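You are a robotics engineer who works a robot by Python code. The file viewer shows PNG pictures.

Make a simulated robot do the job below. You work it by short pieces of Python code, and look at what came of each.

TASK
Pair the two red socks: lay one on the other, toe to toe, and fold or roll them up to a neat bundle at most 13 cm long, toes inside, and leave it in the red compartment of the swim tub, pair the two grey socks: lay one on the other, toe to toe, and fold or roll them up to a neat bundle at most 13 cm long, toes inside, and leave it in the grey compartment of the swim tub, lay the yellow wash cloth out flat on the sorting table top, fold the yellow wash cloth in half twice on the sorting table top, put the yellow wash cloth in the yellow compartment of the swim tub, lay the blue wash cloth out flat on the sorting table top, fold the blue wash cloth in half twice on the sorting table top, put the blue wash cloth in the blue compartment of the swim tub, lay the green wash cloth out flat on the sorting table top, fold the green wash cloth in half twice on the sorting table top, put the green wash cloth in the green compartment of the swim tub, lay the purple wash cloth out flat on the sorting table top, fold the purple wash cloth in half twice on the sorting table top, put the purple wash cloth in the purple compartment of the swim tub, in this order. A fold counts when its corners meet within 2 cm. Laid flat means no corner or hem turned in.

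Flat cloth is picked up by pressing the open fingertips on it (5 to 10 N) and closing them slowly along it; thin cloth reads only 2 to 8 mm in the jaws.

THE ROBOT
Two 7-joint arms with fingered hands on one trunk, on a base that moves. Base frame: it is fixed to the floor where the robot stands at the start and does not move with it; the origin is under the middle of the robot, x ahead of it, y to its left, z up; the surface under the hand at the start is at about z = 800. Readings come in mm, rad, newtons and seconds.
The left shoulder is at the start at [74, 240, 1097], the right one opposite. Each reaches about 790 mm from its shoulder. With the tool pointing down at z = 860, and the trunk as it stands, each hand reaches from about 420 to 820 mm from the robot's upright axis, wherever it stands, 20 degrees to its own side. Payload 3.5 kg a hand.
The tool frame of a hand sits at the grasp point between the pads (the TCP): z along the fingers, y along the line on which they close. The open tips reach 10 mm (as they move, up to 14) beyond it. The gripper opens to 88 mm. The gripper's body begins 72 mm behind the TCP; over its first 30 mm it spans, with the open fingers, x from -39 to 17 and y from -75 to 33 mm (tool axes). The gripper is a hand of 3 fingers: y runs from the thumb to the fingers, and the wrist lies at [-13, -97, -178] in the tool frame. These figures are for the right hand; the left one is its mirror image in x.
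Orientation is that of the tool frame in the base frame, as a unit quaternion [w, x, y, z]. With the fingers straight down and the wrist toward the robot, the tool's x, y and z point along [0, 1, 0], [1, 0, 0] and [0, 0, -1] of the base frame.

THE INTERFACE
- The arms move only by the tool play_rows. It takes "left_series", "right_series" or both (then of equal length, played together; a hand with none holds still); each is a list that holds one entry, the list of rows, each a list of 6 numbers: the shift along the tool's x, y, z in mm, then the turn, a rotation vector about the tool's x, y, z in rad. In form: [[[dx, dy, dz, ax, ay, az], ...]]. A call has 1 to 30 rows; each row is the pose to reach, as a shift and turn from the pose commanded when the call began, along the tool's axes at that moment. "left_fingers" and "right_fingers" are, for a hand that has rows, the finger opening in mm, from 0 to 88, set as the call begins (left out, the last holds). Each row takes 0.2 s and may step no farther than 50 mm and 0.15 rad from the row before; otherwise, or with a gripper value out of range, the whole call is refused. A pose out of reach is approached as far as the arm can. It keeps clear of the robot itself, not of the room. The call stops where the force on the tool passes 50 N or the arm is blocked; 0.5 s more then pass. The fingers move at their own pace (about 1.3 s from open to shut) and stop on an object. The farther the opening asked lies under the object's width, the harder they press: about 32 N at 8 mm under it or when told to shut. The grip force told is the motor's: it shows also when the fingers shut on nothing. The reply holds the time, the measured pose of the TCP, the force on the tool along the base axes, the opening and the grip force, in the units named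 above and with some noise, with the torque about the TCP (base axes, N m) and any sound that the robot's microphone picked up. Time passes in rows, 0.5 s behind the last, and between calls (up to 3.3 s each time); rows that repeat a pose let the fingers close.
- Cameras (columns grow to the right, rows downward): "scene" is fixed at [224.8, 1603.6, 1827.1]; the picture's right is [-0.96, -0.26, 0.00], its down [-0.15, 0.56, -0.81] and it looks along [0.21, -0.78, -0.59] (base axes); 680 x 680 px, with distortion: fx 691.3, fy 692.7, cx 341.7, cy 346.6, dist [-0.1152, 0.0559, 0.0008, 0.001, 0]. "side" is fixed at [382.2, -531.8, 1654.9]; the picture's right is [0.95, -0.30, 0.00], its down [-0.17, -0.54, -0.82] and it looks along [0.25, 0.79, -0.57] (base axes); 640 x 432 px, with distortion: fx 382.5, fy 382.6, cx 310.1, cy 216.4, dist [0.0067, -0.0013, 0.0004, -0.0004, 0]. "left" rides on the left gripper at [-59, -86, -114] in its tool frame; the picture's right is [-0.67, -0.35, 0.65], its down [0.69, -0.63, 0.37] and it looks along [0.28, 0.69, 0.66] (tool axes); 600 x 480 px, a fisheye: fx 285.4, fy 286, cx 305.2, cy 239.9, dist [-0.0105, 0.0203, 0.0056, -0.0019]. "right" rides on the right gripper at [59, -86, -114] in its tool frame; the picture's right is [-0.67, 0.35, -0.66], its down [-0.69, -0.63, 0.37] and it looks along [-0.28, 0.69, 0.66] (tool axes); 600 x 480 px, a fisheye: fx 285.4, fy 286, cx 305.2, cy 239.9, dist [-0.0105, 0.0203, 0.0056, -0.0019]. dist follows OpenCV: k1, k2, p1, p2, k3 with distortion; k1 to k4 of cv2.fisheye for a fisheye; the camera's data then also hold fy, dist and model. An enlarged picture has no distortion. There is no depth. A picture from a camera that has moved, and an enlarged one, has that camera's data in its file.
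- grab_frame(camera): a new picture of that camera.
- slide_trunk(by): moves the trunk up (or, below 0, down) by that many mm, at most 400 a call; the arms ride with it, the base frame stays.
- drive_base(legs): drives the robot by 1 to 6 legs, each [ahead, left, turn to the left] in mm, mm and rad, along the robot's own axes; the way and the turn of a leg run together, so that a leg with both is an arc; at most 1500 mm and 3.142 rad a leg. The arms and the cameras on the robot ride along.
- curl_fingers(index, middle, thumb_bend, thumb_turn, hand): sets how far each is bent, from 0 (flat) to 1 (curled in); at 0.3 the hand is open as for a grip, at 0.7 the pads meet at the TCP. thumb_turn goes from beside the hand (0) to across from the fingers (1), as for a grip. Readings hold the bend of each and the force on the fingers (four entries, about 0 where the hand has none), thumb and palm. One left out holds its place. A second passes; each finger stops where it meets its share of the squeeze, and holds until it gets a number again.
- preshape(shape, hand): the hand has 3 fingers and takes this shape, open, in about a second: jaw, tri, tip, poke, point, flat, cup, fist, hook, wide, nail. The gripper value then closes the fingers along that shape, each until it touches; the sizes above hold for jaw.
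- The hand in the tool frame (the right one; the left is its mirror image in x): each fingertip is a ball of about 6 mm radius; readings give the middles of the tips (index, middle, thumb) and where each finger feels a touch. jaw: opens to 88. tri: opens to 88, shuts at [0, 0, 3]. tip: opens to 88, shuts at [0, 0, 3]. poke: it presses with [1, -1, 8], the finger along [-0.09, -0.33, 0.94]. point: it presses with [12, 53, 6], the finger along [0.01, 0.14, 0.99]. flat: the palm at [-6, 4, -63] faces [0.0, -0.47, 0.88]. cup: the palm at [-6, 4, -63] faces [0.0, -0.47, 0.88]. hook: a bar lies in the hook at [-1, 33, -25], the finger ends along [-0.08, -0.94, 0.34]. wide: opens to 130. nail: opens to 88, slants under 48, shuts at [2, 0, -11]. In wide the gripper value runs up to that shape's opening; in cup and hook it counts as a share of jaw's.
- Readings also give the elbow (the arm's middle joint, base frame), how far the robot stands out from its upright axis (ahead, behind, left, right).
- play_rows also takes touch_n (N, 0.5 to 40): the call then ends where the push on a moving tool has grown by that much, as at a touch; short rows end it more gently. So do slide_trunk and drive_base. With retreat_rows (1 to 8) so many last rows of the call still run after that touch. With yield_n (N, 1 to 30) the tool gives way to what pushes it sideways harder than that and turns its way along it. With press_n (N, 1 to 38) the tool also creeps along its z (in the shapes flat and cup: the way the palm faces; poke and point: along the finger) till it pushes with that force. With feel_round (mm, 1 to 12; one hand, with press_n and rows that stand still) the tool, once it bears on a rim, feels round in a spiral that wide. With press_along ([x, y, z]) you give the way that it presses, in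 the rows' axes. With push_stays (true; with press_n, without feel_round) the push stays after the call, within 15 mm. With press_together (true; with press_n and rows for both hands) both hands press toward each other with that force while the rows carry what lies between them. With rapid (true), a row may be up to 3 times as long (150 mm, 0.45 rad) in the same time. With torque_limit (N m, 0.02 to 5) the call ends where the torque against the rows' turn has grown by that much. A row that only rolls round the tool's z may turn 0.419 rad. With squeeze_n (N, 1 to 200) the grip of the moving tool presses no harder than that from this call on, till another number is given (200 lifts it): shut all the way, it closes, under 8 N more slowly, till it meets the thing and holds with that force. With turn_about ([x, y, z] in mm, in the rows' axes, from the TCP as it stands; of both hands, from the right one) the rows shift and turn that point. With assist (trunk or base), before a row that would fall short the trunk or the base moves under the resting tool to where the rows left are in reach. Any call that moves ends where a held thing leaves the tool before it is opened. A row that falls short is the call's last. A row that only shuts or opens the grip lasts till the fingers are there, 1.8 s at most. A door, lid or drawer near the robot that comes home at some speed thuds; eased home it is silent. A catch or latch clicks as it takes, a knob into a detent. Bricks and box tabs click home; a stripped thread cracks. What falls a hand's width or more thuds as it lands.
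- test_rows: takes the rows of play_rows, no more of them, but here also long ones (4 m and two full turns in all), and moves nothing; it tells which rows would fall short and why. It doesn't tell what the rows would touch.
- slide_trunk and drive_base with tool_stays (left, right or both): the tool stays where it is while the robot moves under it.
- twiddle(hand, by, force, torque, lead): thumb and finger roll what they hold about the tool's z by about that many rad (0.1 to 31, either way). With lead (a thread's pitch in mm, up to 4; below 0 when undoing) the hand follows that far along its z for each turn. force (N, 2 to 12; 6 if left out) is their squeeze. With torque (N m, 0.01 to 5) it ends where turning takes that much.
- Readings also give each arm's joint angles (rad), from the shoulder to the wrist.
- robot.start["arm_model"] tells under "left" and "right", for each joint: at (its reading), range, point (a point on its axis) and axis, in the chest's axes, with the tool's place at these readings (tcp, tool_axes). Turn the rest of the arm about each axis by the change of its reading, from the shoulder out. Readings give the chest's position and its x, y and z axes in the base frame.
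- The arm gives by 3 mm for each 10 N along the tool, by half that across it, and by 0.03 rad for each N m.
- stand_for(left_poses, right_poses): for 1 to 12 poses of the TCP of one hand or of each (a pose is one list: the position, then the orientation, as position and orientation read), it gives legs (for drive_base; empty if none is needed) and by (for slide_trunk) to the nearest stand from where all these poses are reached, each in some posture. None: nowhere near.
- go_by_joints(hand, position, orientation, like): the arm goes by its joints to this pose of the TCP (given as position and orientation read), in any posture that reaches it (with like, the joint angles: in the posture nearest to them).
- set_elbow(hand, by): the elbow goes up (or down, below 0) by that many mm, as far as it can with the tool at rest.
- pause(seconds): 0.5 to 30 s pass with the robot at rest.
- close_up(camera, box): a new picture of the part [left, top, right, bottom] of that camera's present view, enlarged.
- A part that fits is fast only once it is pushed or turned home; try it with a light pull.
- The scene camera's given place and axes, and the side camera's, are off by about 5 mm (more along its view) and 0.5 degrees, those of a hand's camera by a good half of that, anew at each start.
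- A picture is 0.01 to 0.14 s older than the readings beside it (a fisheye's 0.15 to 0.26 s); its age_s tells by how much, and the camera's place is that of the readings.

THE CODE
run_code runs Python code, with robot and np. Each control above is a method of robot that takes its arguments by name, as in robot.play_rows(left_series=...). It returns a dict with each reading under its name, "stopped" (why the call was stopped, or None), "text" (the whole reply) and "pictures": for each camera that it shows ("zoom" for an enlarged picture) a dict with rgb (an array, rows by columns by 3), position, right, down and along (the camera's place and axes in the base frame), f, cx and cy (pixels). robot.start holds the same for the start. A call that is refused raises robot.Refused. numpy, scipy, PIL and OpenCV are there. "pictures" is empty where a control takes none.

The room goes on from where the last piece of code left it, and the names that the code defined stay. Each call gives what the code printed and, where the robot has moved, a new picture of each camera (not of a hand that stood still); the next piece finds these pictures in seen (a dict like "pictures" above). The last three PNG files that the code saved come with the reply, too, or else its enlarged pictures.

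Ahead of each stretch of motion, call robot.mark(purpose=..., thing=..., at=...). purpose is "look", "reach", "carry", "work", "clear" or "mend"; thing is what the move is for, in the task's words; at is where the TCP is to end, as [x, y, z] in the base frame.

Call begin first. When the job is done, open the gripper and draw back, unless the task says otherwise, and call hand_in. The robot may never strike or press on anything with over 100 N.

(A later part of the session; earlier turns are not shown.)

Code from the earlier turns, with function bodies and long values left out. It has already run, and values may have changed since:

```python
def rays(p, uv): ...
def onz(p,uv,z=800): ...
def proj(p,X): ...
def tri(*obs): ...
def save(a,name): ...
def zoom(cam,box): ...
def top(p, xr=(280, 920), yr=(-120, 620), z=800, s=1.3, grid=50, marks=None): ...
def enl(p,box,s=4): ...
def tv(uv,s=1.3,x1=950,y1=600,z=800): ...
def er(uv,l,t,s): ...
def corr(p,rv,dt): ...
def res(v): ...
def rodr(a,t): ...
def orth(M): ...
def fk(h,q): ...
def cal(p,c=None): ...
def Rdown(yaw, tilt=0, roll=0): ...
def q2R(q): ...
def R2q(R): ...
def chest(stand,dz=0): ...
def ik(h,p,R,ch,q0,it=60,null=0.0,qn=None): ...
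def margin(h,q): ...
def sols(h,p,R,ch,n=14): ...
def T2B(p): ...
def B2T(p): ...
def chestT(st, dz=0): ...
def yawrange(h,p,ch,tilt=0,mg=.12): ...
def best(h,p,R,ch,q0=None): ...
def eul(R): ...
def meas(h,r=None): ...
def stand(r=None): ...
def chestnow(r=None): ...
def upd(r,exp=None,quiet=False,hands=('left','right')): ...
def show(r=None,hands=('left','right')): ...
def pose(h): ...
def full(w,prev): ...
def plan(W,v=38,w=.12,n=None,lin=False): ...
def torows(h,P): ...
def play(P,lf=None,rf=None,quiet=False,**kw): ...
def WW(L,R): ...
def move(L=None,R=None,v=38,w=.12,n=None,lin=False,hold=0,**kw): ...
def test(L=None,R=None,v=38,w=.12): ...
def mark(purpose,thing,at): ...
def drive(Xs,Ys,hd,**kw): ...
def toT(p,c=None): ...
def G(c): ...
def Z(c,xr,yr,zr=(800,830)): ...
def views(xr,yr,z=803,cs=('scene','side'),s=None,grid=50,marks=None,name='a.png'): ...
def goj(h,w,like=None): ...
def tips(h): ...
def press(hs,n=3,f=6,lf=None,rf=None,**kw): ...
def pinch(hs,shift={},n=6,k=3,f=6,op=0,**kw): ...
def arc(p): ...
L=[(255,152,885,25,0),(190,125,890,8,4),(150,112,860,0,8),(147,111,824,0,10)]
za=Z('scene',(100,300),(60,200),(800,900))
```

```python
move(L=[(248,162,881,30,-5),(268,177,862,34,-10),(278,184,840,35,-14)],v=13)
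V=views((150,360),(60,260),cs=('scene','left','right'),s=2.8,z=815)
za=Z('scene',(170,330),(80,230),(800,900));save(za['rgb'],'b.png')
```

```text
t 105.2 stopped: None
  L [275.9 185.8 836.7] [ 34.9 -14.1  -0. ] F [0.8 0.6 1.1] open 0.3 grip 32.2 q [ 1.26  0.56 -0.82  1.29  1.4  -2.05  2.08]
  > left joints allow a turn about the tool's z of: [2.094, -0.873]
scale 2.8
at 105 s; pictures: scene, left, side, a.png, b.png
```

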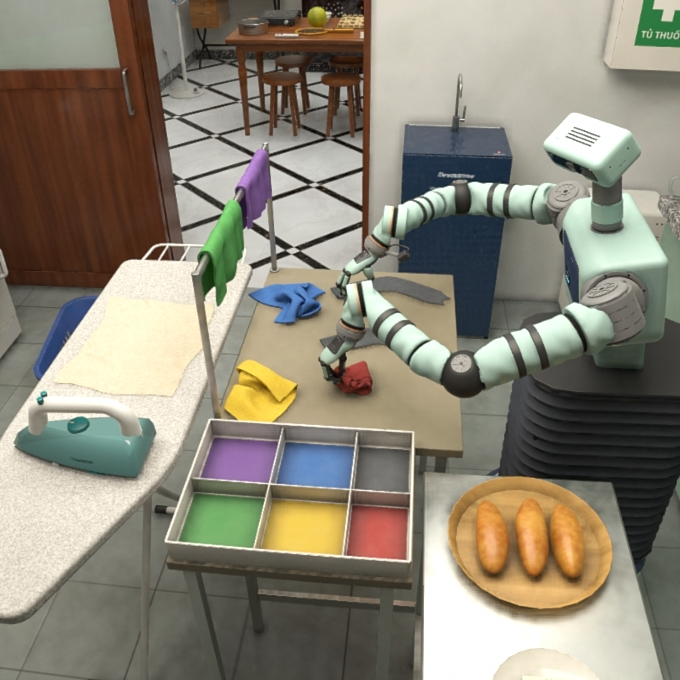

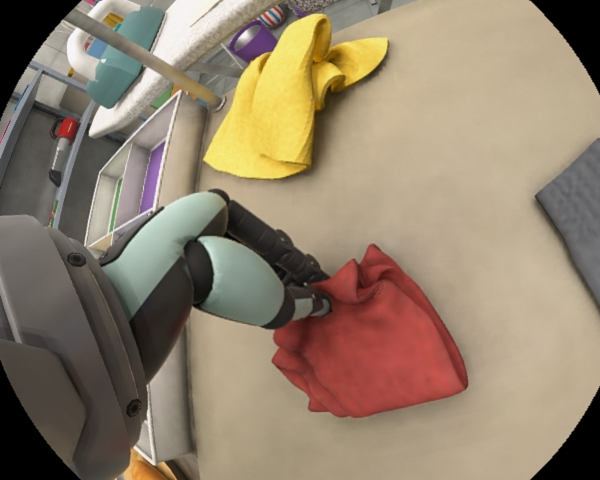

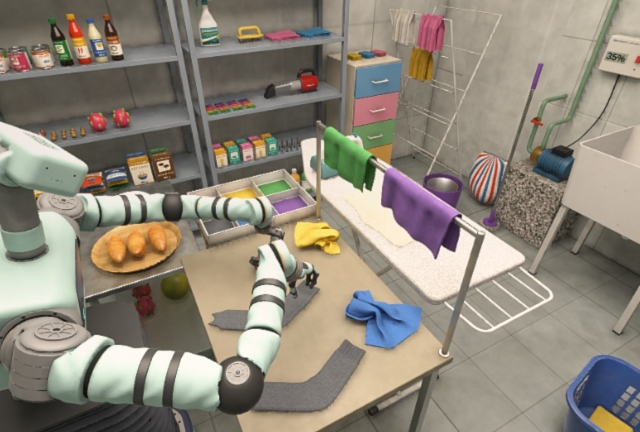

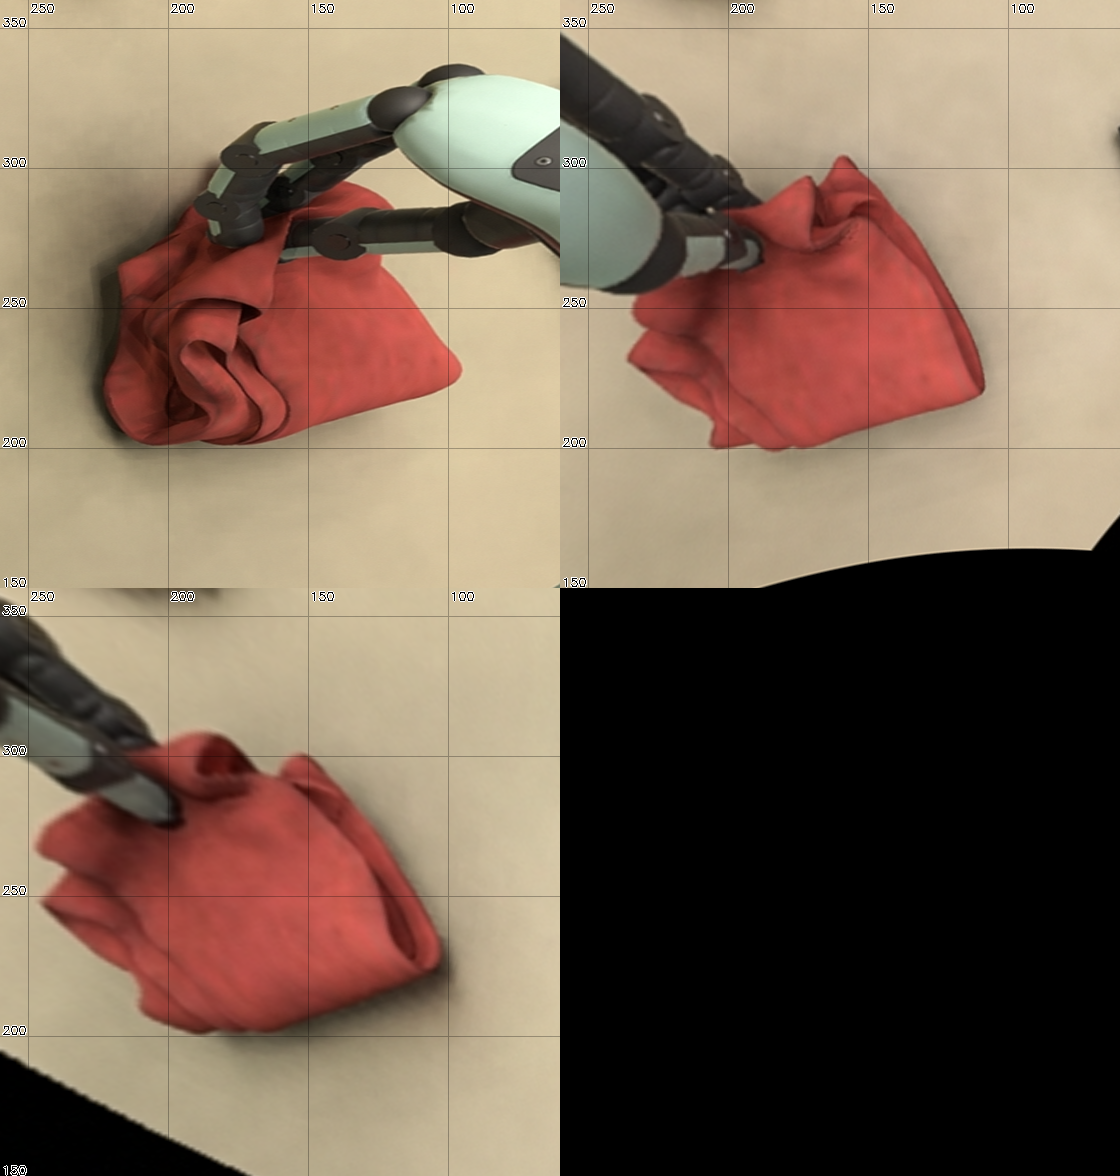

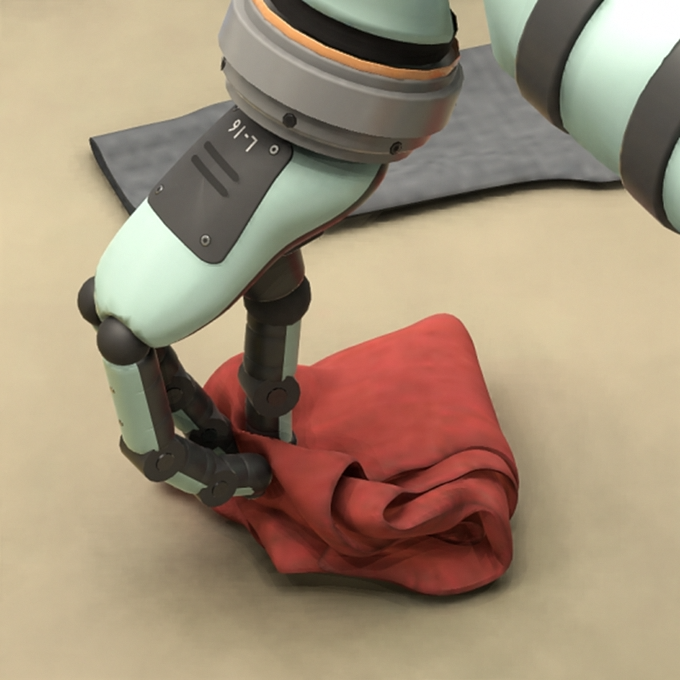

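```python
mark('clear','red sock bundle',(262,177,875))
move(L=[(278,185,838)],n=2,lf=26,quiet=True)
move(L=[(279,186,858,34,-10),(262,177,880,28,0)],lf=88,v=16)
V=views((150,360),(60,260),cs=('scene','left','right'),s=2.8,z=815)
za=Z('scene',(170,330),(80,230),(800,900));save(za['rgb'],'b.png')
```

```text
t 107.9 stopped: None
  L [262.  175.3 880.6] [28.3 -0.4  0.1] F [-1.7  1.5  0.4] open 87.9 grip 0.1 q [ 1.27  0.63 -0.87  1.59  1.31 -2.17  2.19]
  > left joints allow a turn about the tool's z of: [2.618, -0.524]
scale 2.8
at 108 s; pictures: scene, left, side, a.png, b.png
```

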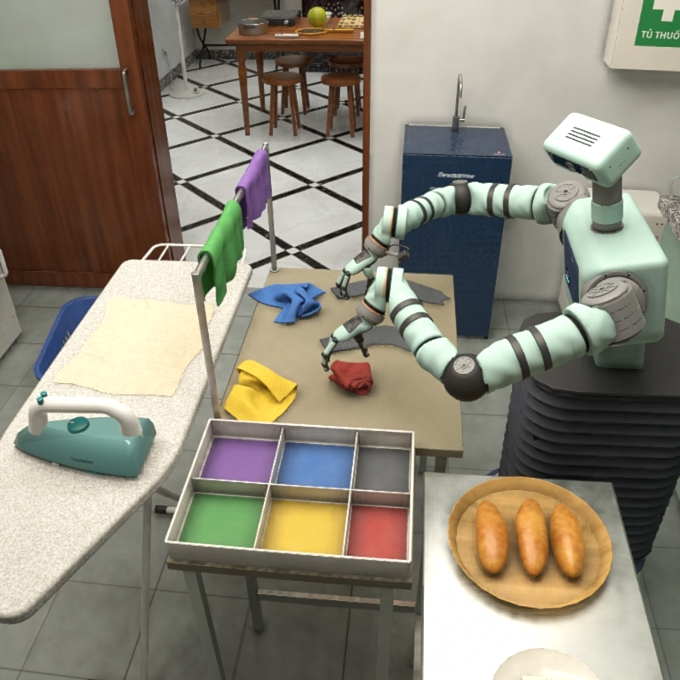

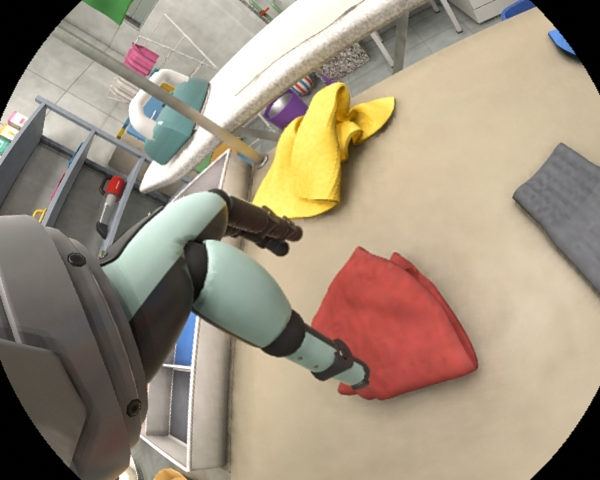

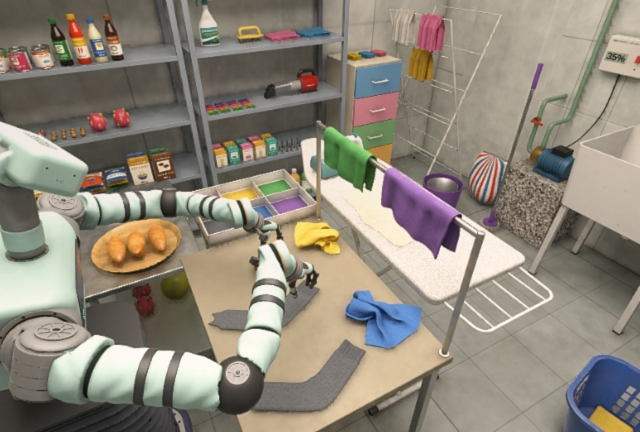

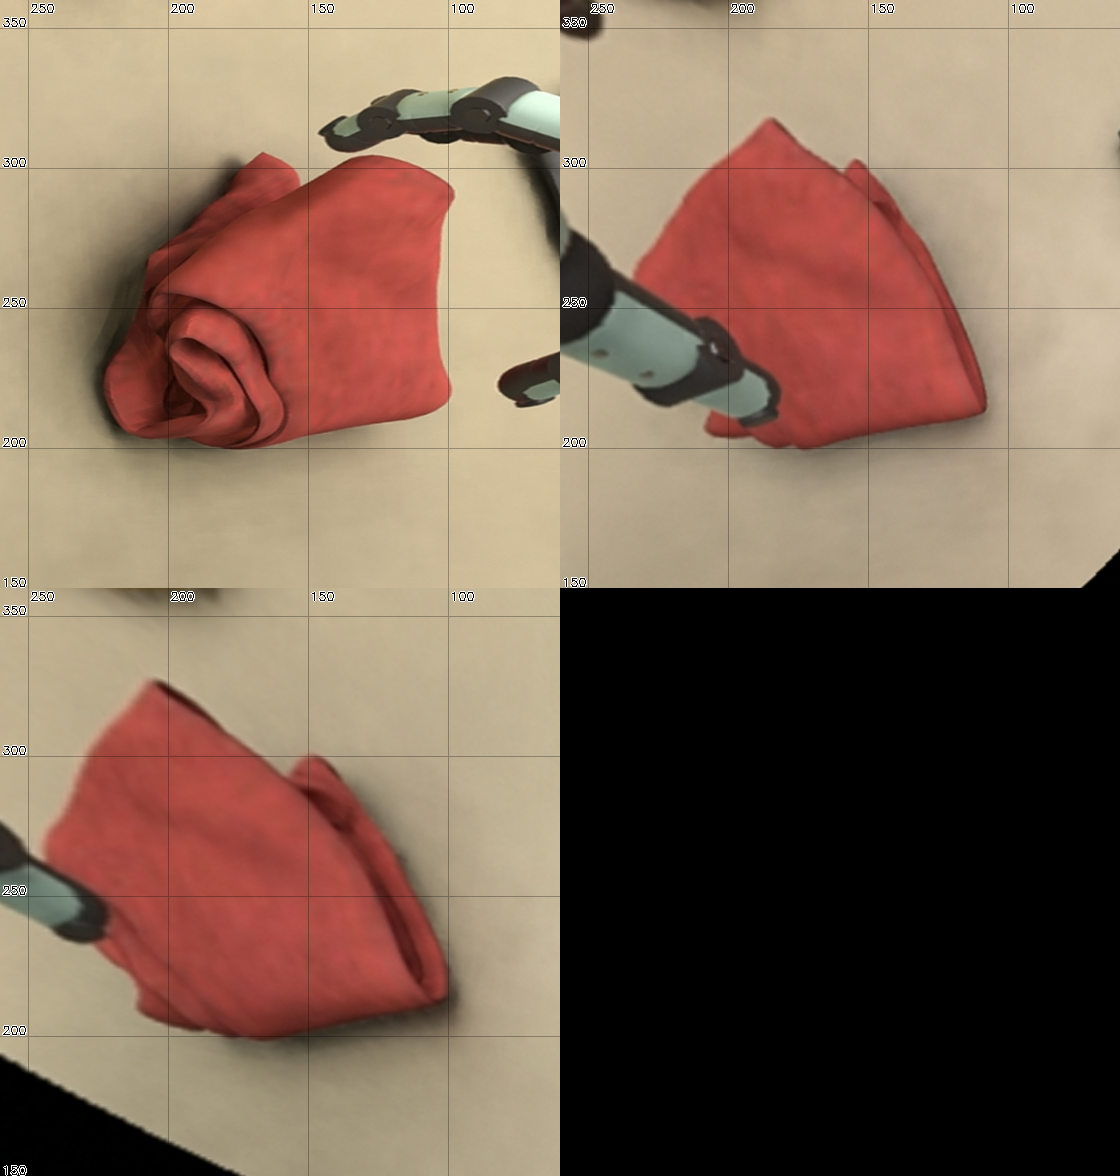

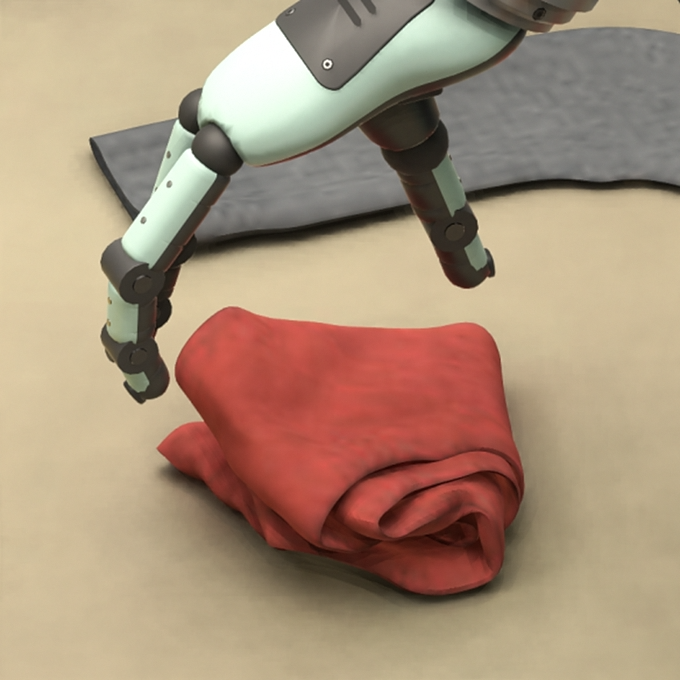

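```python
mark('reach','red sock bundle',(246,169,810))
move(L=[(248,170,862,28,0),(246,169,835,28,0),(246,169,812,28,0)],v=15,quiet=True)
r=press(('left',),n=3,f=4)
r=press(('left',),n=6,f=4,lf=40)
print(tips('left'))
za=Z('scene',(170,330),(80,230),(800,900))
```

```text
t 110.4 stopped: None
  L [245.6 169.9 809.8] [28.2 -0.1  0.1] F [-1.1 -0.2  1.7] open 87.8 grip 0.2 q [ 1.17  0.6  -0.96  1.58  1.14 -2.02  2.2 ]
  > left joints allow a turn about the tool's z of: [2.618, -1.222]
t 112.1 stopped: None
  L [245.2 170.4 809.4] [28.2 -0.2  0.1] F [0.7 0.1 3. ] open 21.2 grip 5.5 q [ 1.16  0.6  -0.96  1.58  1.14 -2.02  2.2 ]
  > left joints allow a turn about the tool's z of: [2.618, -1.222]
[[261.26 173.37 807.95]
 [255.46 185.23 806.76]
 [237.48 166.29 809.02]]
at 112 s; pictures: scene, left, side, 154_zoom.png
```

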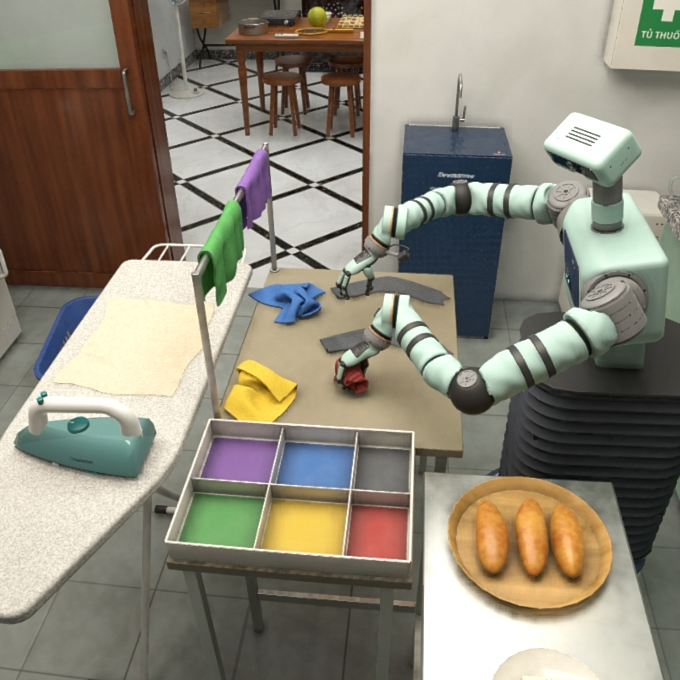

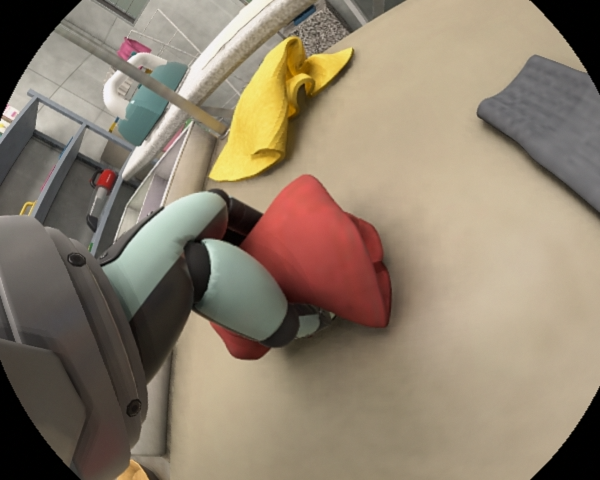

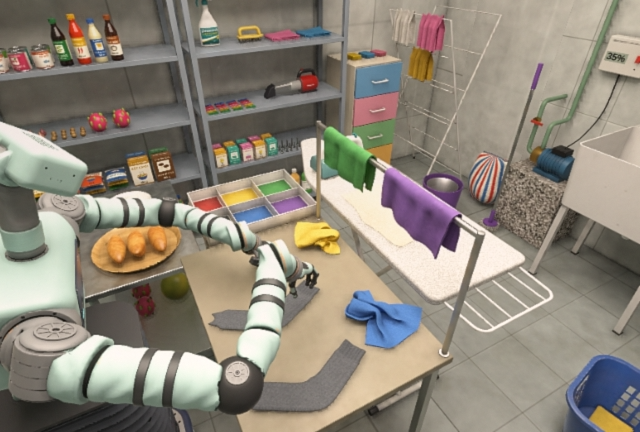

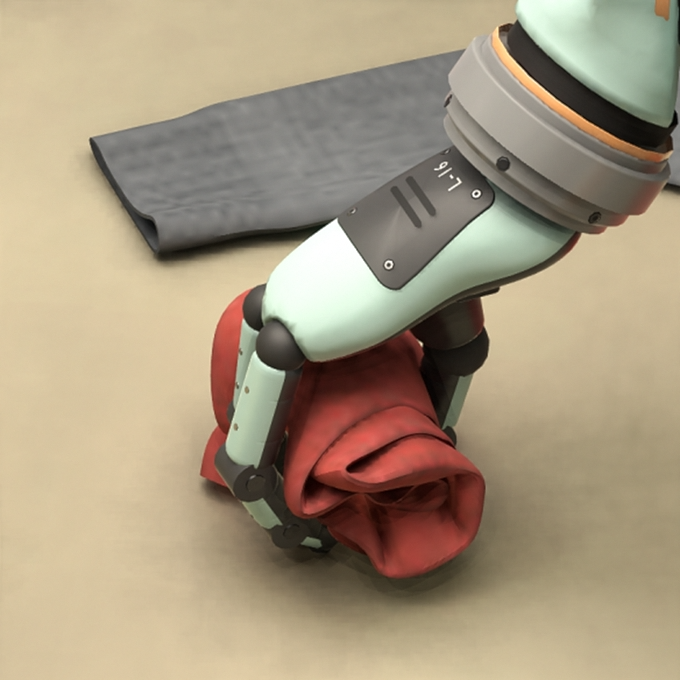

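```python
mark('carry','red sock bundle to the red compartment',(165,605,820))
L=[(245,172,850,28),(230,240,905,25),(185,480,912,12),(166,600,895,5),(166,604,875,5)]
test(L=L)
move(L=L,v=34)
V=views((80,400),(480,720),cs=('scene','left'),s=2.6,z=846,marks=tips('left'))
```

```text
16 rows: every row is in reach
left fingertips at the last pose, as now bent (base frame): [[392.0, 815.0, 871.0], [390.0, 829.0, 871.0], [365.0, 813.0, 872.0]]
t 117.0 stopped: None
  L [167.8 603.1 876. ] [ 5.2 -0.1  0.3] F [ 0.1 -0.2 -1.1] open 14.8 grip 0.6 q [ 0.28  1.48 -0.11  1.5   1.67 -1.04  0.43]
  > left joints allow a turn about the tool's z of: [1.396, -1.92]
scale 2.6
at 117 s; pictures: scene, left, side, a.png
```

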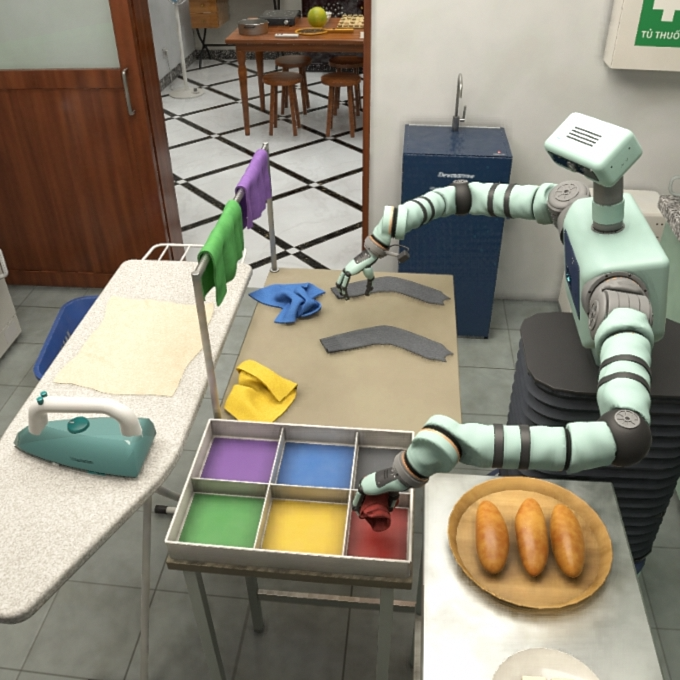

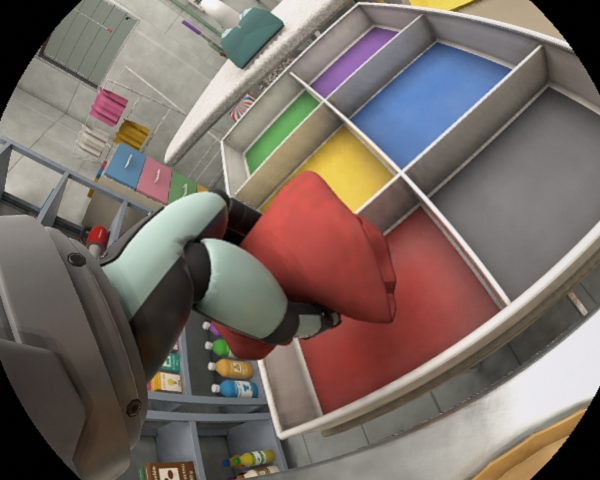

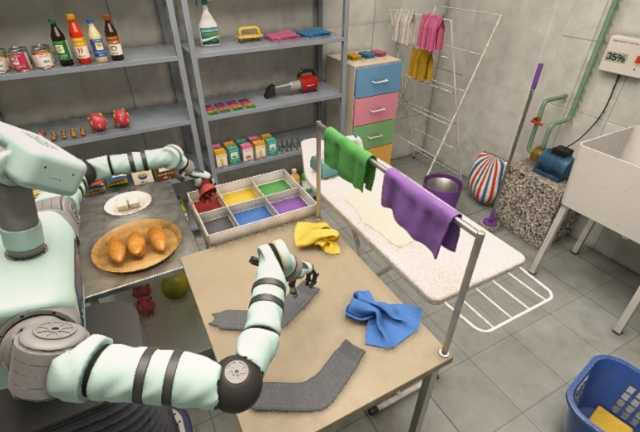

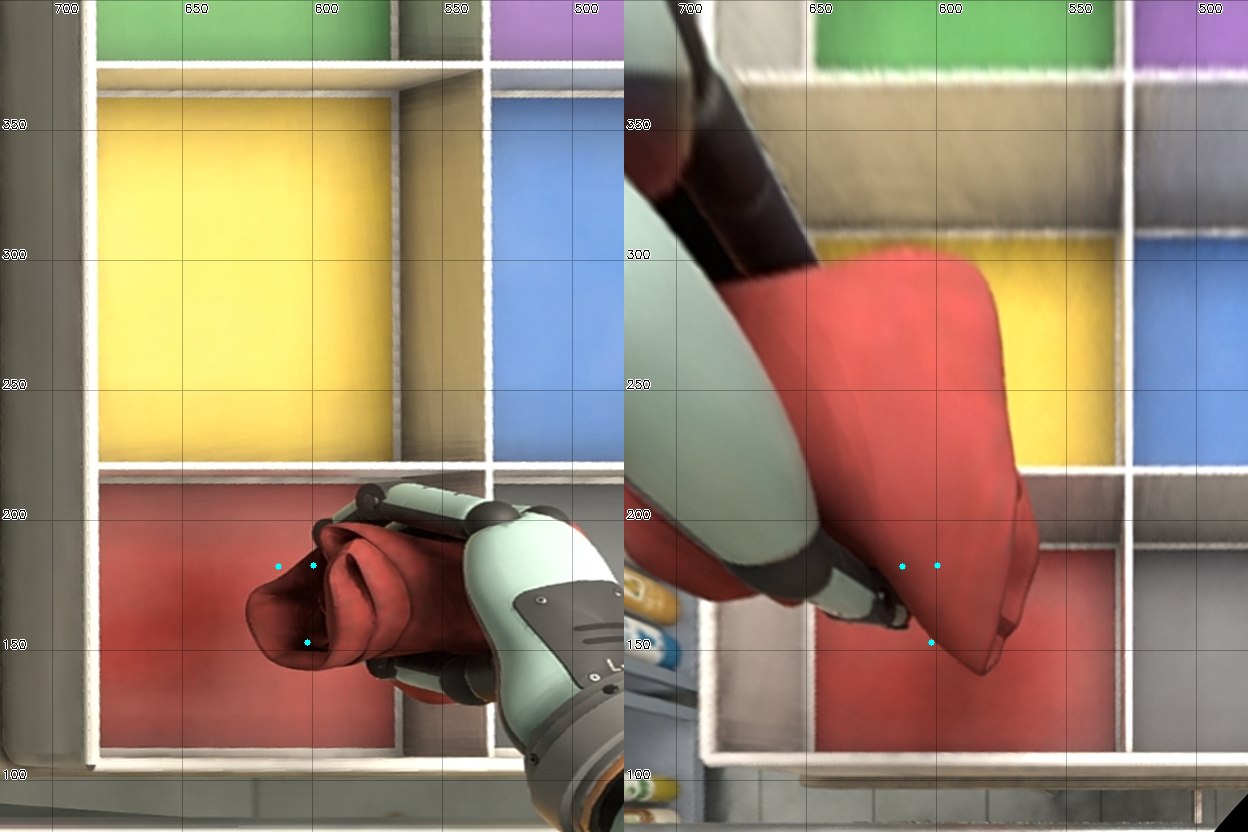

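```python
move(L=[(162,607,850,3),(162,607,818,3)],v=15,quiet=True)
show(hands=('left',))
mark('clear','red sock bundle',(162,600,910))
move(L=[(162,607,819)],n=4,lf=72)
move(L=[(162,607,860),(162,600,915)],v=20)
V=views((80,260),(500,720),cs=('scene','left'),s=3,z=820)
za=Z('scene',(90,240),(520,700),(800,860));save(za['rgb'],'b.png')
```

```text
t 118.7 stopped: None
  L [162.  607.4 815. ] [ 3.2 -0.1  0.2] F [0.1 0.3 0. ] open 13.8 grip 0.2 q [ 0.26  1.37 -0.14  1.43  1.6  -0.95  0.3 ]
  > left joints allow a turn about the tool's z of: [1.222, -1.92]
t 120.5 stopped: None
  L [161.5 608.  819.8] [ 3.2 -0.1  0.2] F [ 0.4  0.2 -0.1] open 73.0 grip 0.0 q [ 0.26  1.38 -0.14  1.44  1.6  -0.96  0.3 ]
  > left joints allow a turn about the tool's z of: [1.222, -1.92]
t 122.4 stopped: None
  L [161.1 600.3 915.2] [ 3.2 -0.1  0.2] F [-0.3  0.2 -0.2] open 73.0 grip 0.1 q [ 0.25  1.57 -0.05  1.52  1.79 -1.09  0.4 ]
  > left joints allow a turn about the tool's z of: [1.396, -1.745]
scale 3
at 122 s; pictures: scene, left, side, a.png, b.png
```

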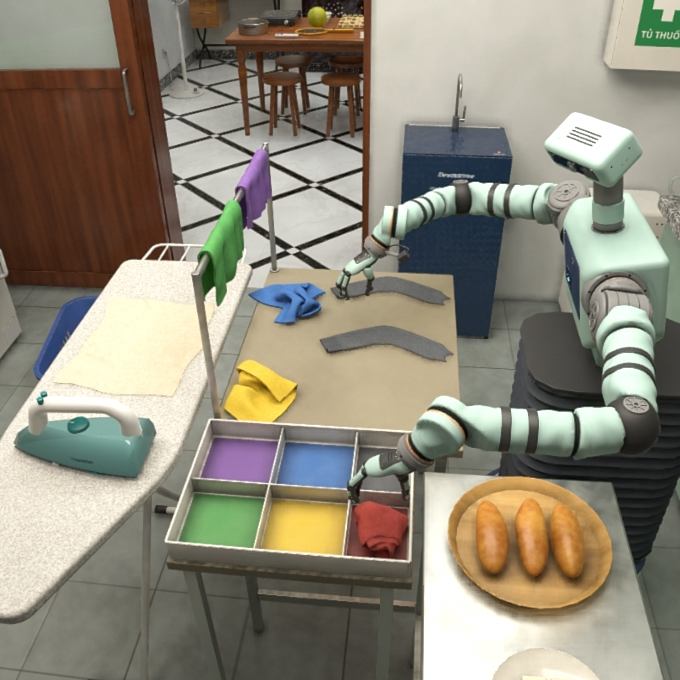

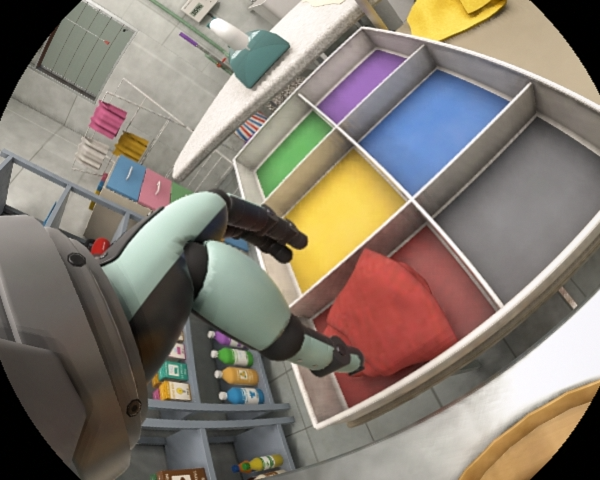

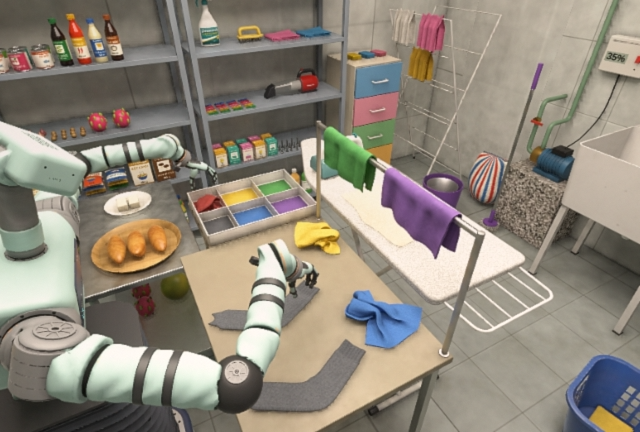

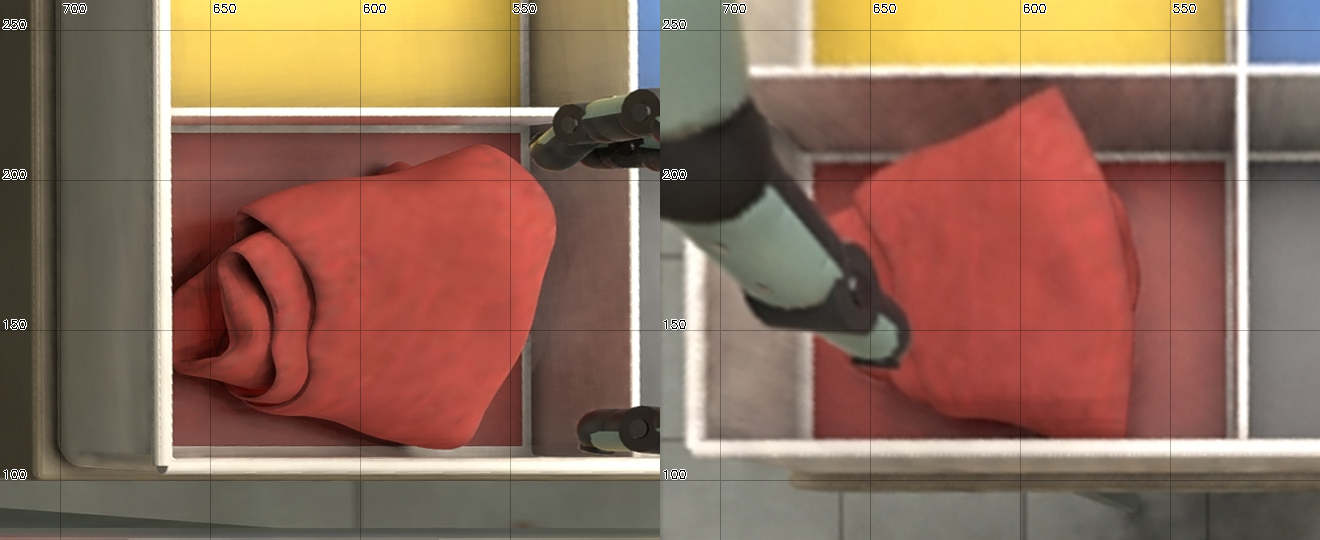

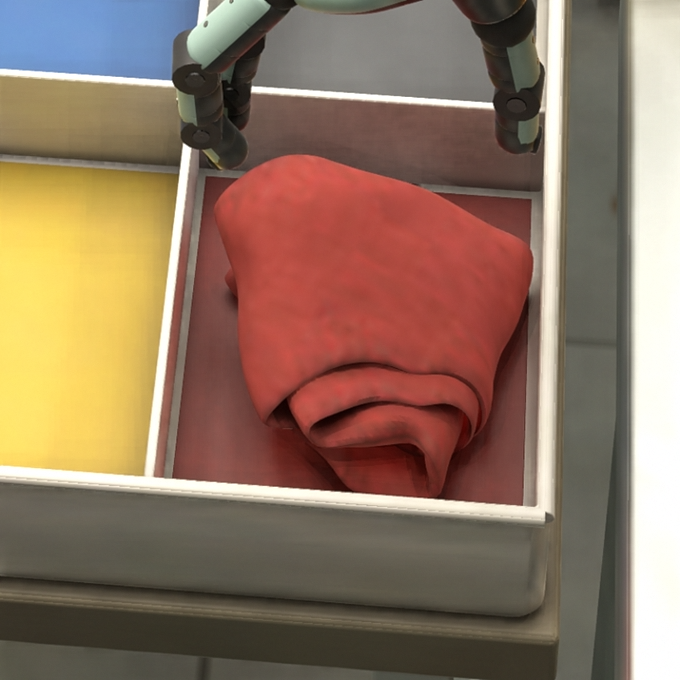

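```python
L=[(150,450,925,-10),(120,100,915,-50),(65,-170,880,-92),(52,-220,845,-100),(52,-221,817,-100)]
R=[(262,-80,905,21),(285,-160,900,25),(305,-222,875,28),(309,-230,845,28),(309,-230,817,28)]
test(L=L,R=R,v=44)
V=views((-20,380),(-330,100),cs=('scene','side'),s=1.8,marks=[(52,-221),(309,-230)])
```

```text
22 rows: every row is in reach
left fingertips at the last pose, as now bent (base frame): [[395.0, -58.0, 814.0], [409.0, -58.0, 815.0], [401.0, 26.0, 815.0]]
right fingertips at the last pose, as now bent (base frame): [[673.0, 36.0, 813.0], [681.0, 25.0, 813.0], [635.0, 1.0, 814.0]]
scale 1.8
at 122 s; pictures: scene, side, a.png
```

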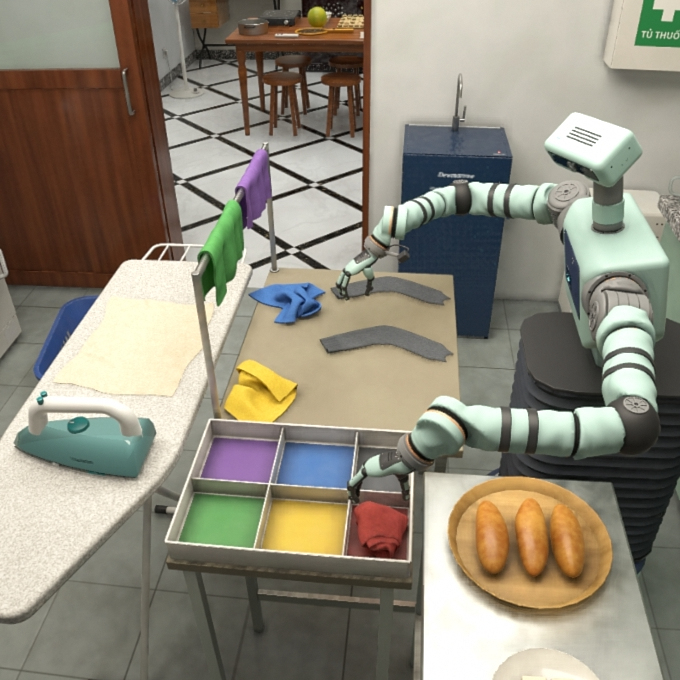

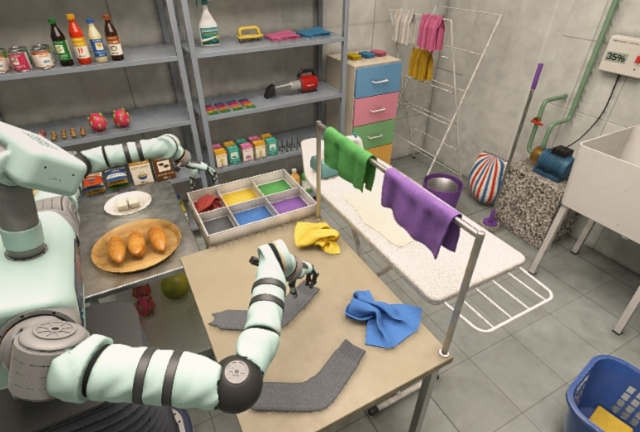

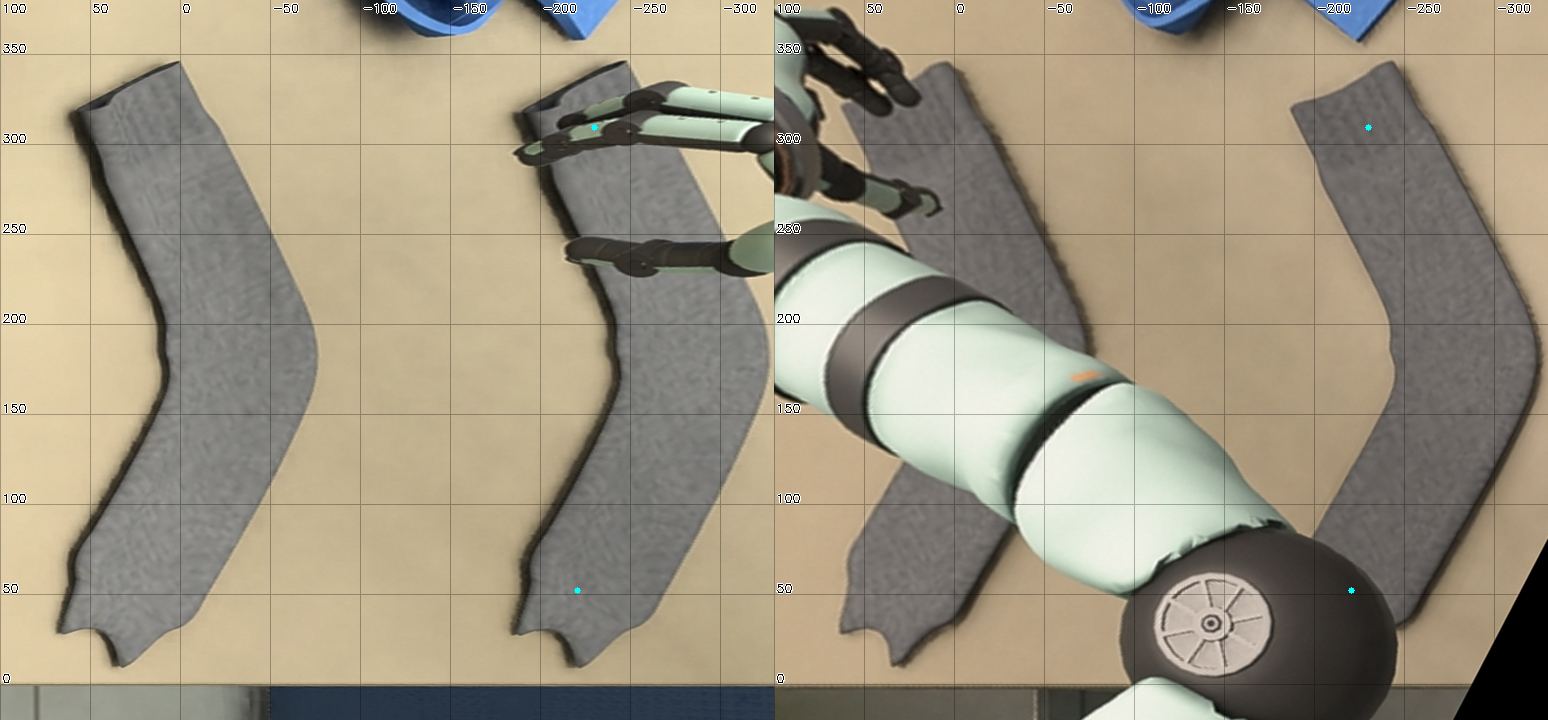

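```python
mark('reach','grey sock, toe and cuff',(52,-226,811))
L=[(150,450,925,-10),(120,100,915,-50),(65,-170,880,-92),(52,-225,845,-102),(52,-226,815,-102)]
R=[(262,-80,905,21),(285,-160,900,25),(305,-222,875,28),(309,-230,845,28),(309,-230,815,28)]
move(L=L,R=R,v=44,lf=28,rf=26)
r=press(('left','right'),n=5,f=7)
r=pinch(('left','right'),{'right':-9},n=6,k=2,f=7)
```

```text
t 127.2 stopped: None
  L [  49.9 -230.9  820. ] [-102.2   -0.     0.1] F [-0.5 -0.7 -0.1] open 26.2 grip 0.1 q [ 1.53 -0.14 -1.16  0.94  1.78 -1.14 -0.23]
  R [ 307.7 -231.1  813. ] [28.2 -0.   0.4] F [-1.  -0.6  0.6] open 24.7 grip 0.1 q [ 1.09  0.95 -0.81  1.24  1.59 -1.04  0.19]
  > left joints allow a turn about the tool's z of: [0.175, -1.222] | right joints allow a turn about the tool's z of: [1.92, -0.698]
t 128.8 stopped: None
  L [  49.1 -231.6  810. ] [-102.2   -0.     0. ] F [-0.1  2.3  7.7] open 27.0 grip 0.1 q [ 1.52 -0.16 -1.16  0.9   1.78 -1.13 -0.26]
  R [ 308.  -231.5  812.7] [28.1  0.1  0.3] F [-0.3  0.1  5.9] open 25.9 grip 0.1 q [ 1.08  0.94 -0.81  1.23  1.58 -1.04  0.18]
  > left joints allow a turn about the tool's z of: [0.175, -1.222] | right joints allow a turn about the tool's z of: [1.92, -0.698]
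t 130.5 stopped: None
  L [  48.8 -231.6  810.4] [-102.2   -0.     0. ] F [-1.2  0.   8.9] open 0.2 grip 10.4 q [ 1.52 -0.16 -1.16  0.9   1.78 -1.13 -0.26]
  R [ 300.3 -235.5  811.9] [28.1  0.1  0.3] F [1.2 0.8 6.8] open 0.0 grip 32.2 q [ 1.06  0.97 -0.81  1.27  1.58 -1.03  0.19]
  > left joints allow a turn about the tool's z of: [0.175, -1.222] | right joints allow a turn about the tool's z of: [2.094, -0.873]
at 131 s; pictures: scene, right, left, side
```

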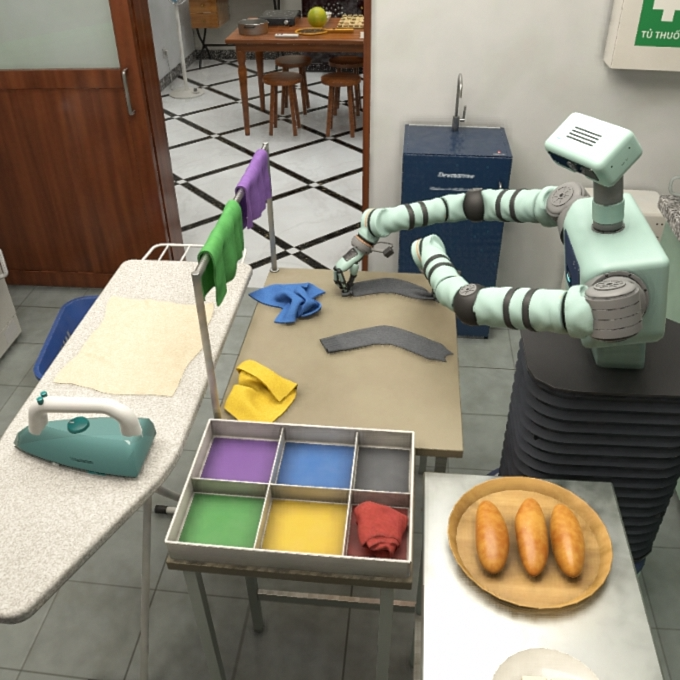

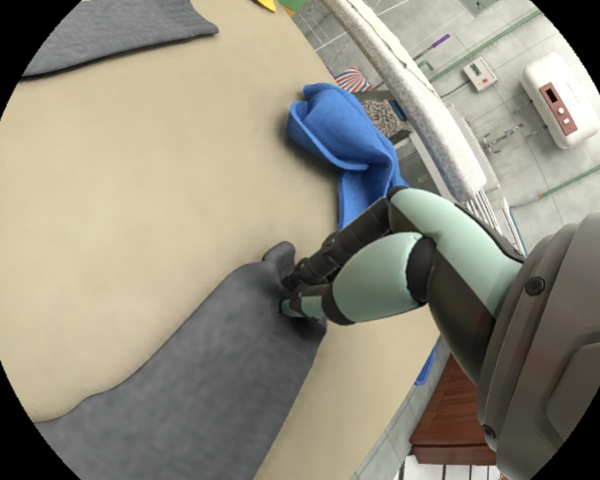

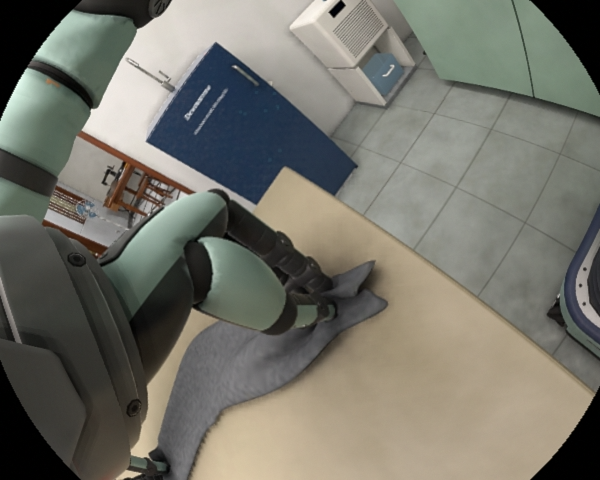

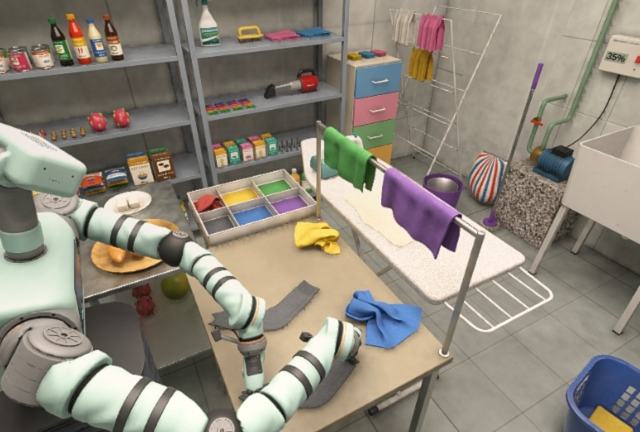

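```python
pl,pr=meas('left')[0],meas('right')[0]
mark('carry','grey sock onto the other grey sock',(49,20,818))
def up(p,s): return [(p[0],p[1]+2,840),(p[0]+s,p[1]+30,900),(p[0]+s,p[1]+120,912)]
move(L=up(pl,2),R=up(pr,-2),v=24)
za=Z('scene',(0,350),(-200,-50),(800,930));zb=Z('side',(0,350),(-200,-50),(800,930))
```

```text
t 134.6 stopped: None
  L [  51.1 -107.9  912. ] [-102.2   -0.     0. ] F [0.1 0.3 0.8] open 0.2 grip 31.6 q [ 1.68  0.4  -1.28  1.6   1.98 -1.1   0.  ]
  R [ 297.3 -116.   910.8] [28.1 -0.2  0.3] F [-0.1 -0.3 -0.4] open 0.0 grip 31.9 q [ 1.32  0.9  -0.89  1.45  1.54 -1.29  0.67]
  > left joints allow a turn about the tool's z of: [1.222, -1.92] | right joints allow a turn about the tool's z of: [2.094, -1.222]
at 135 s; pictures: scene, right, left, side, 177_zoom.png, 178_zoom.png
```

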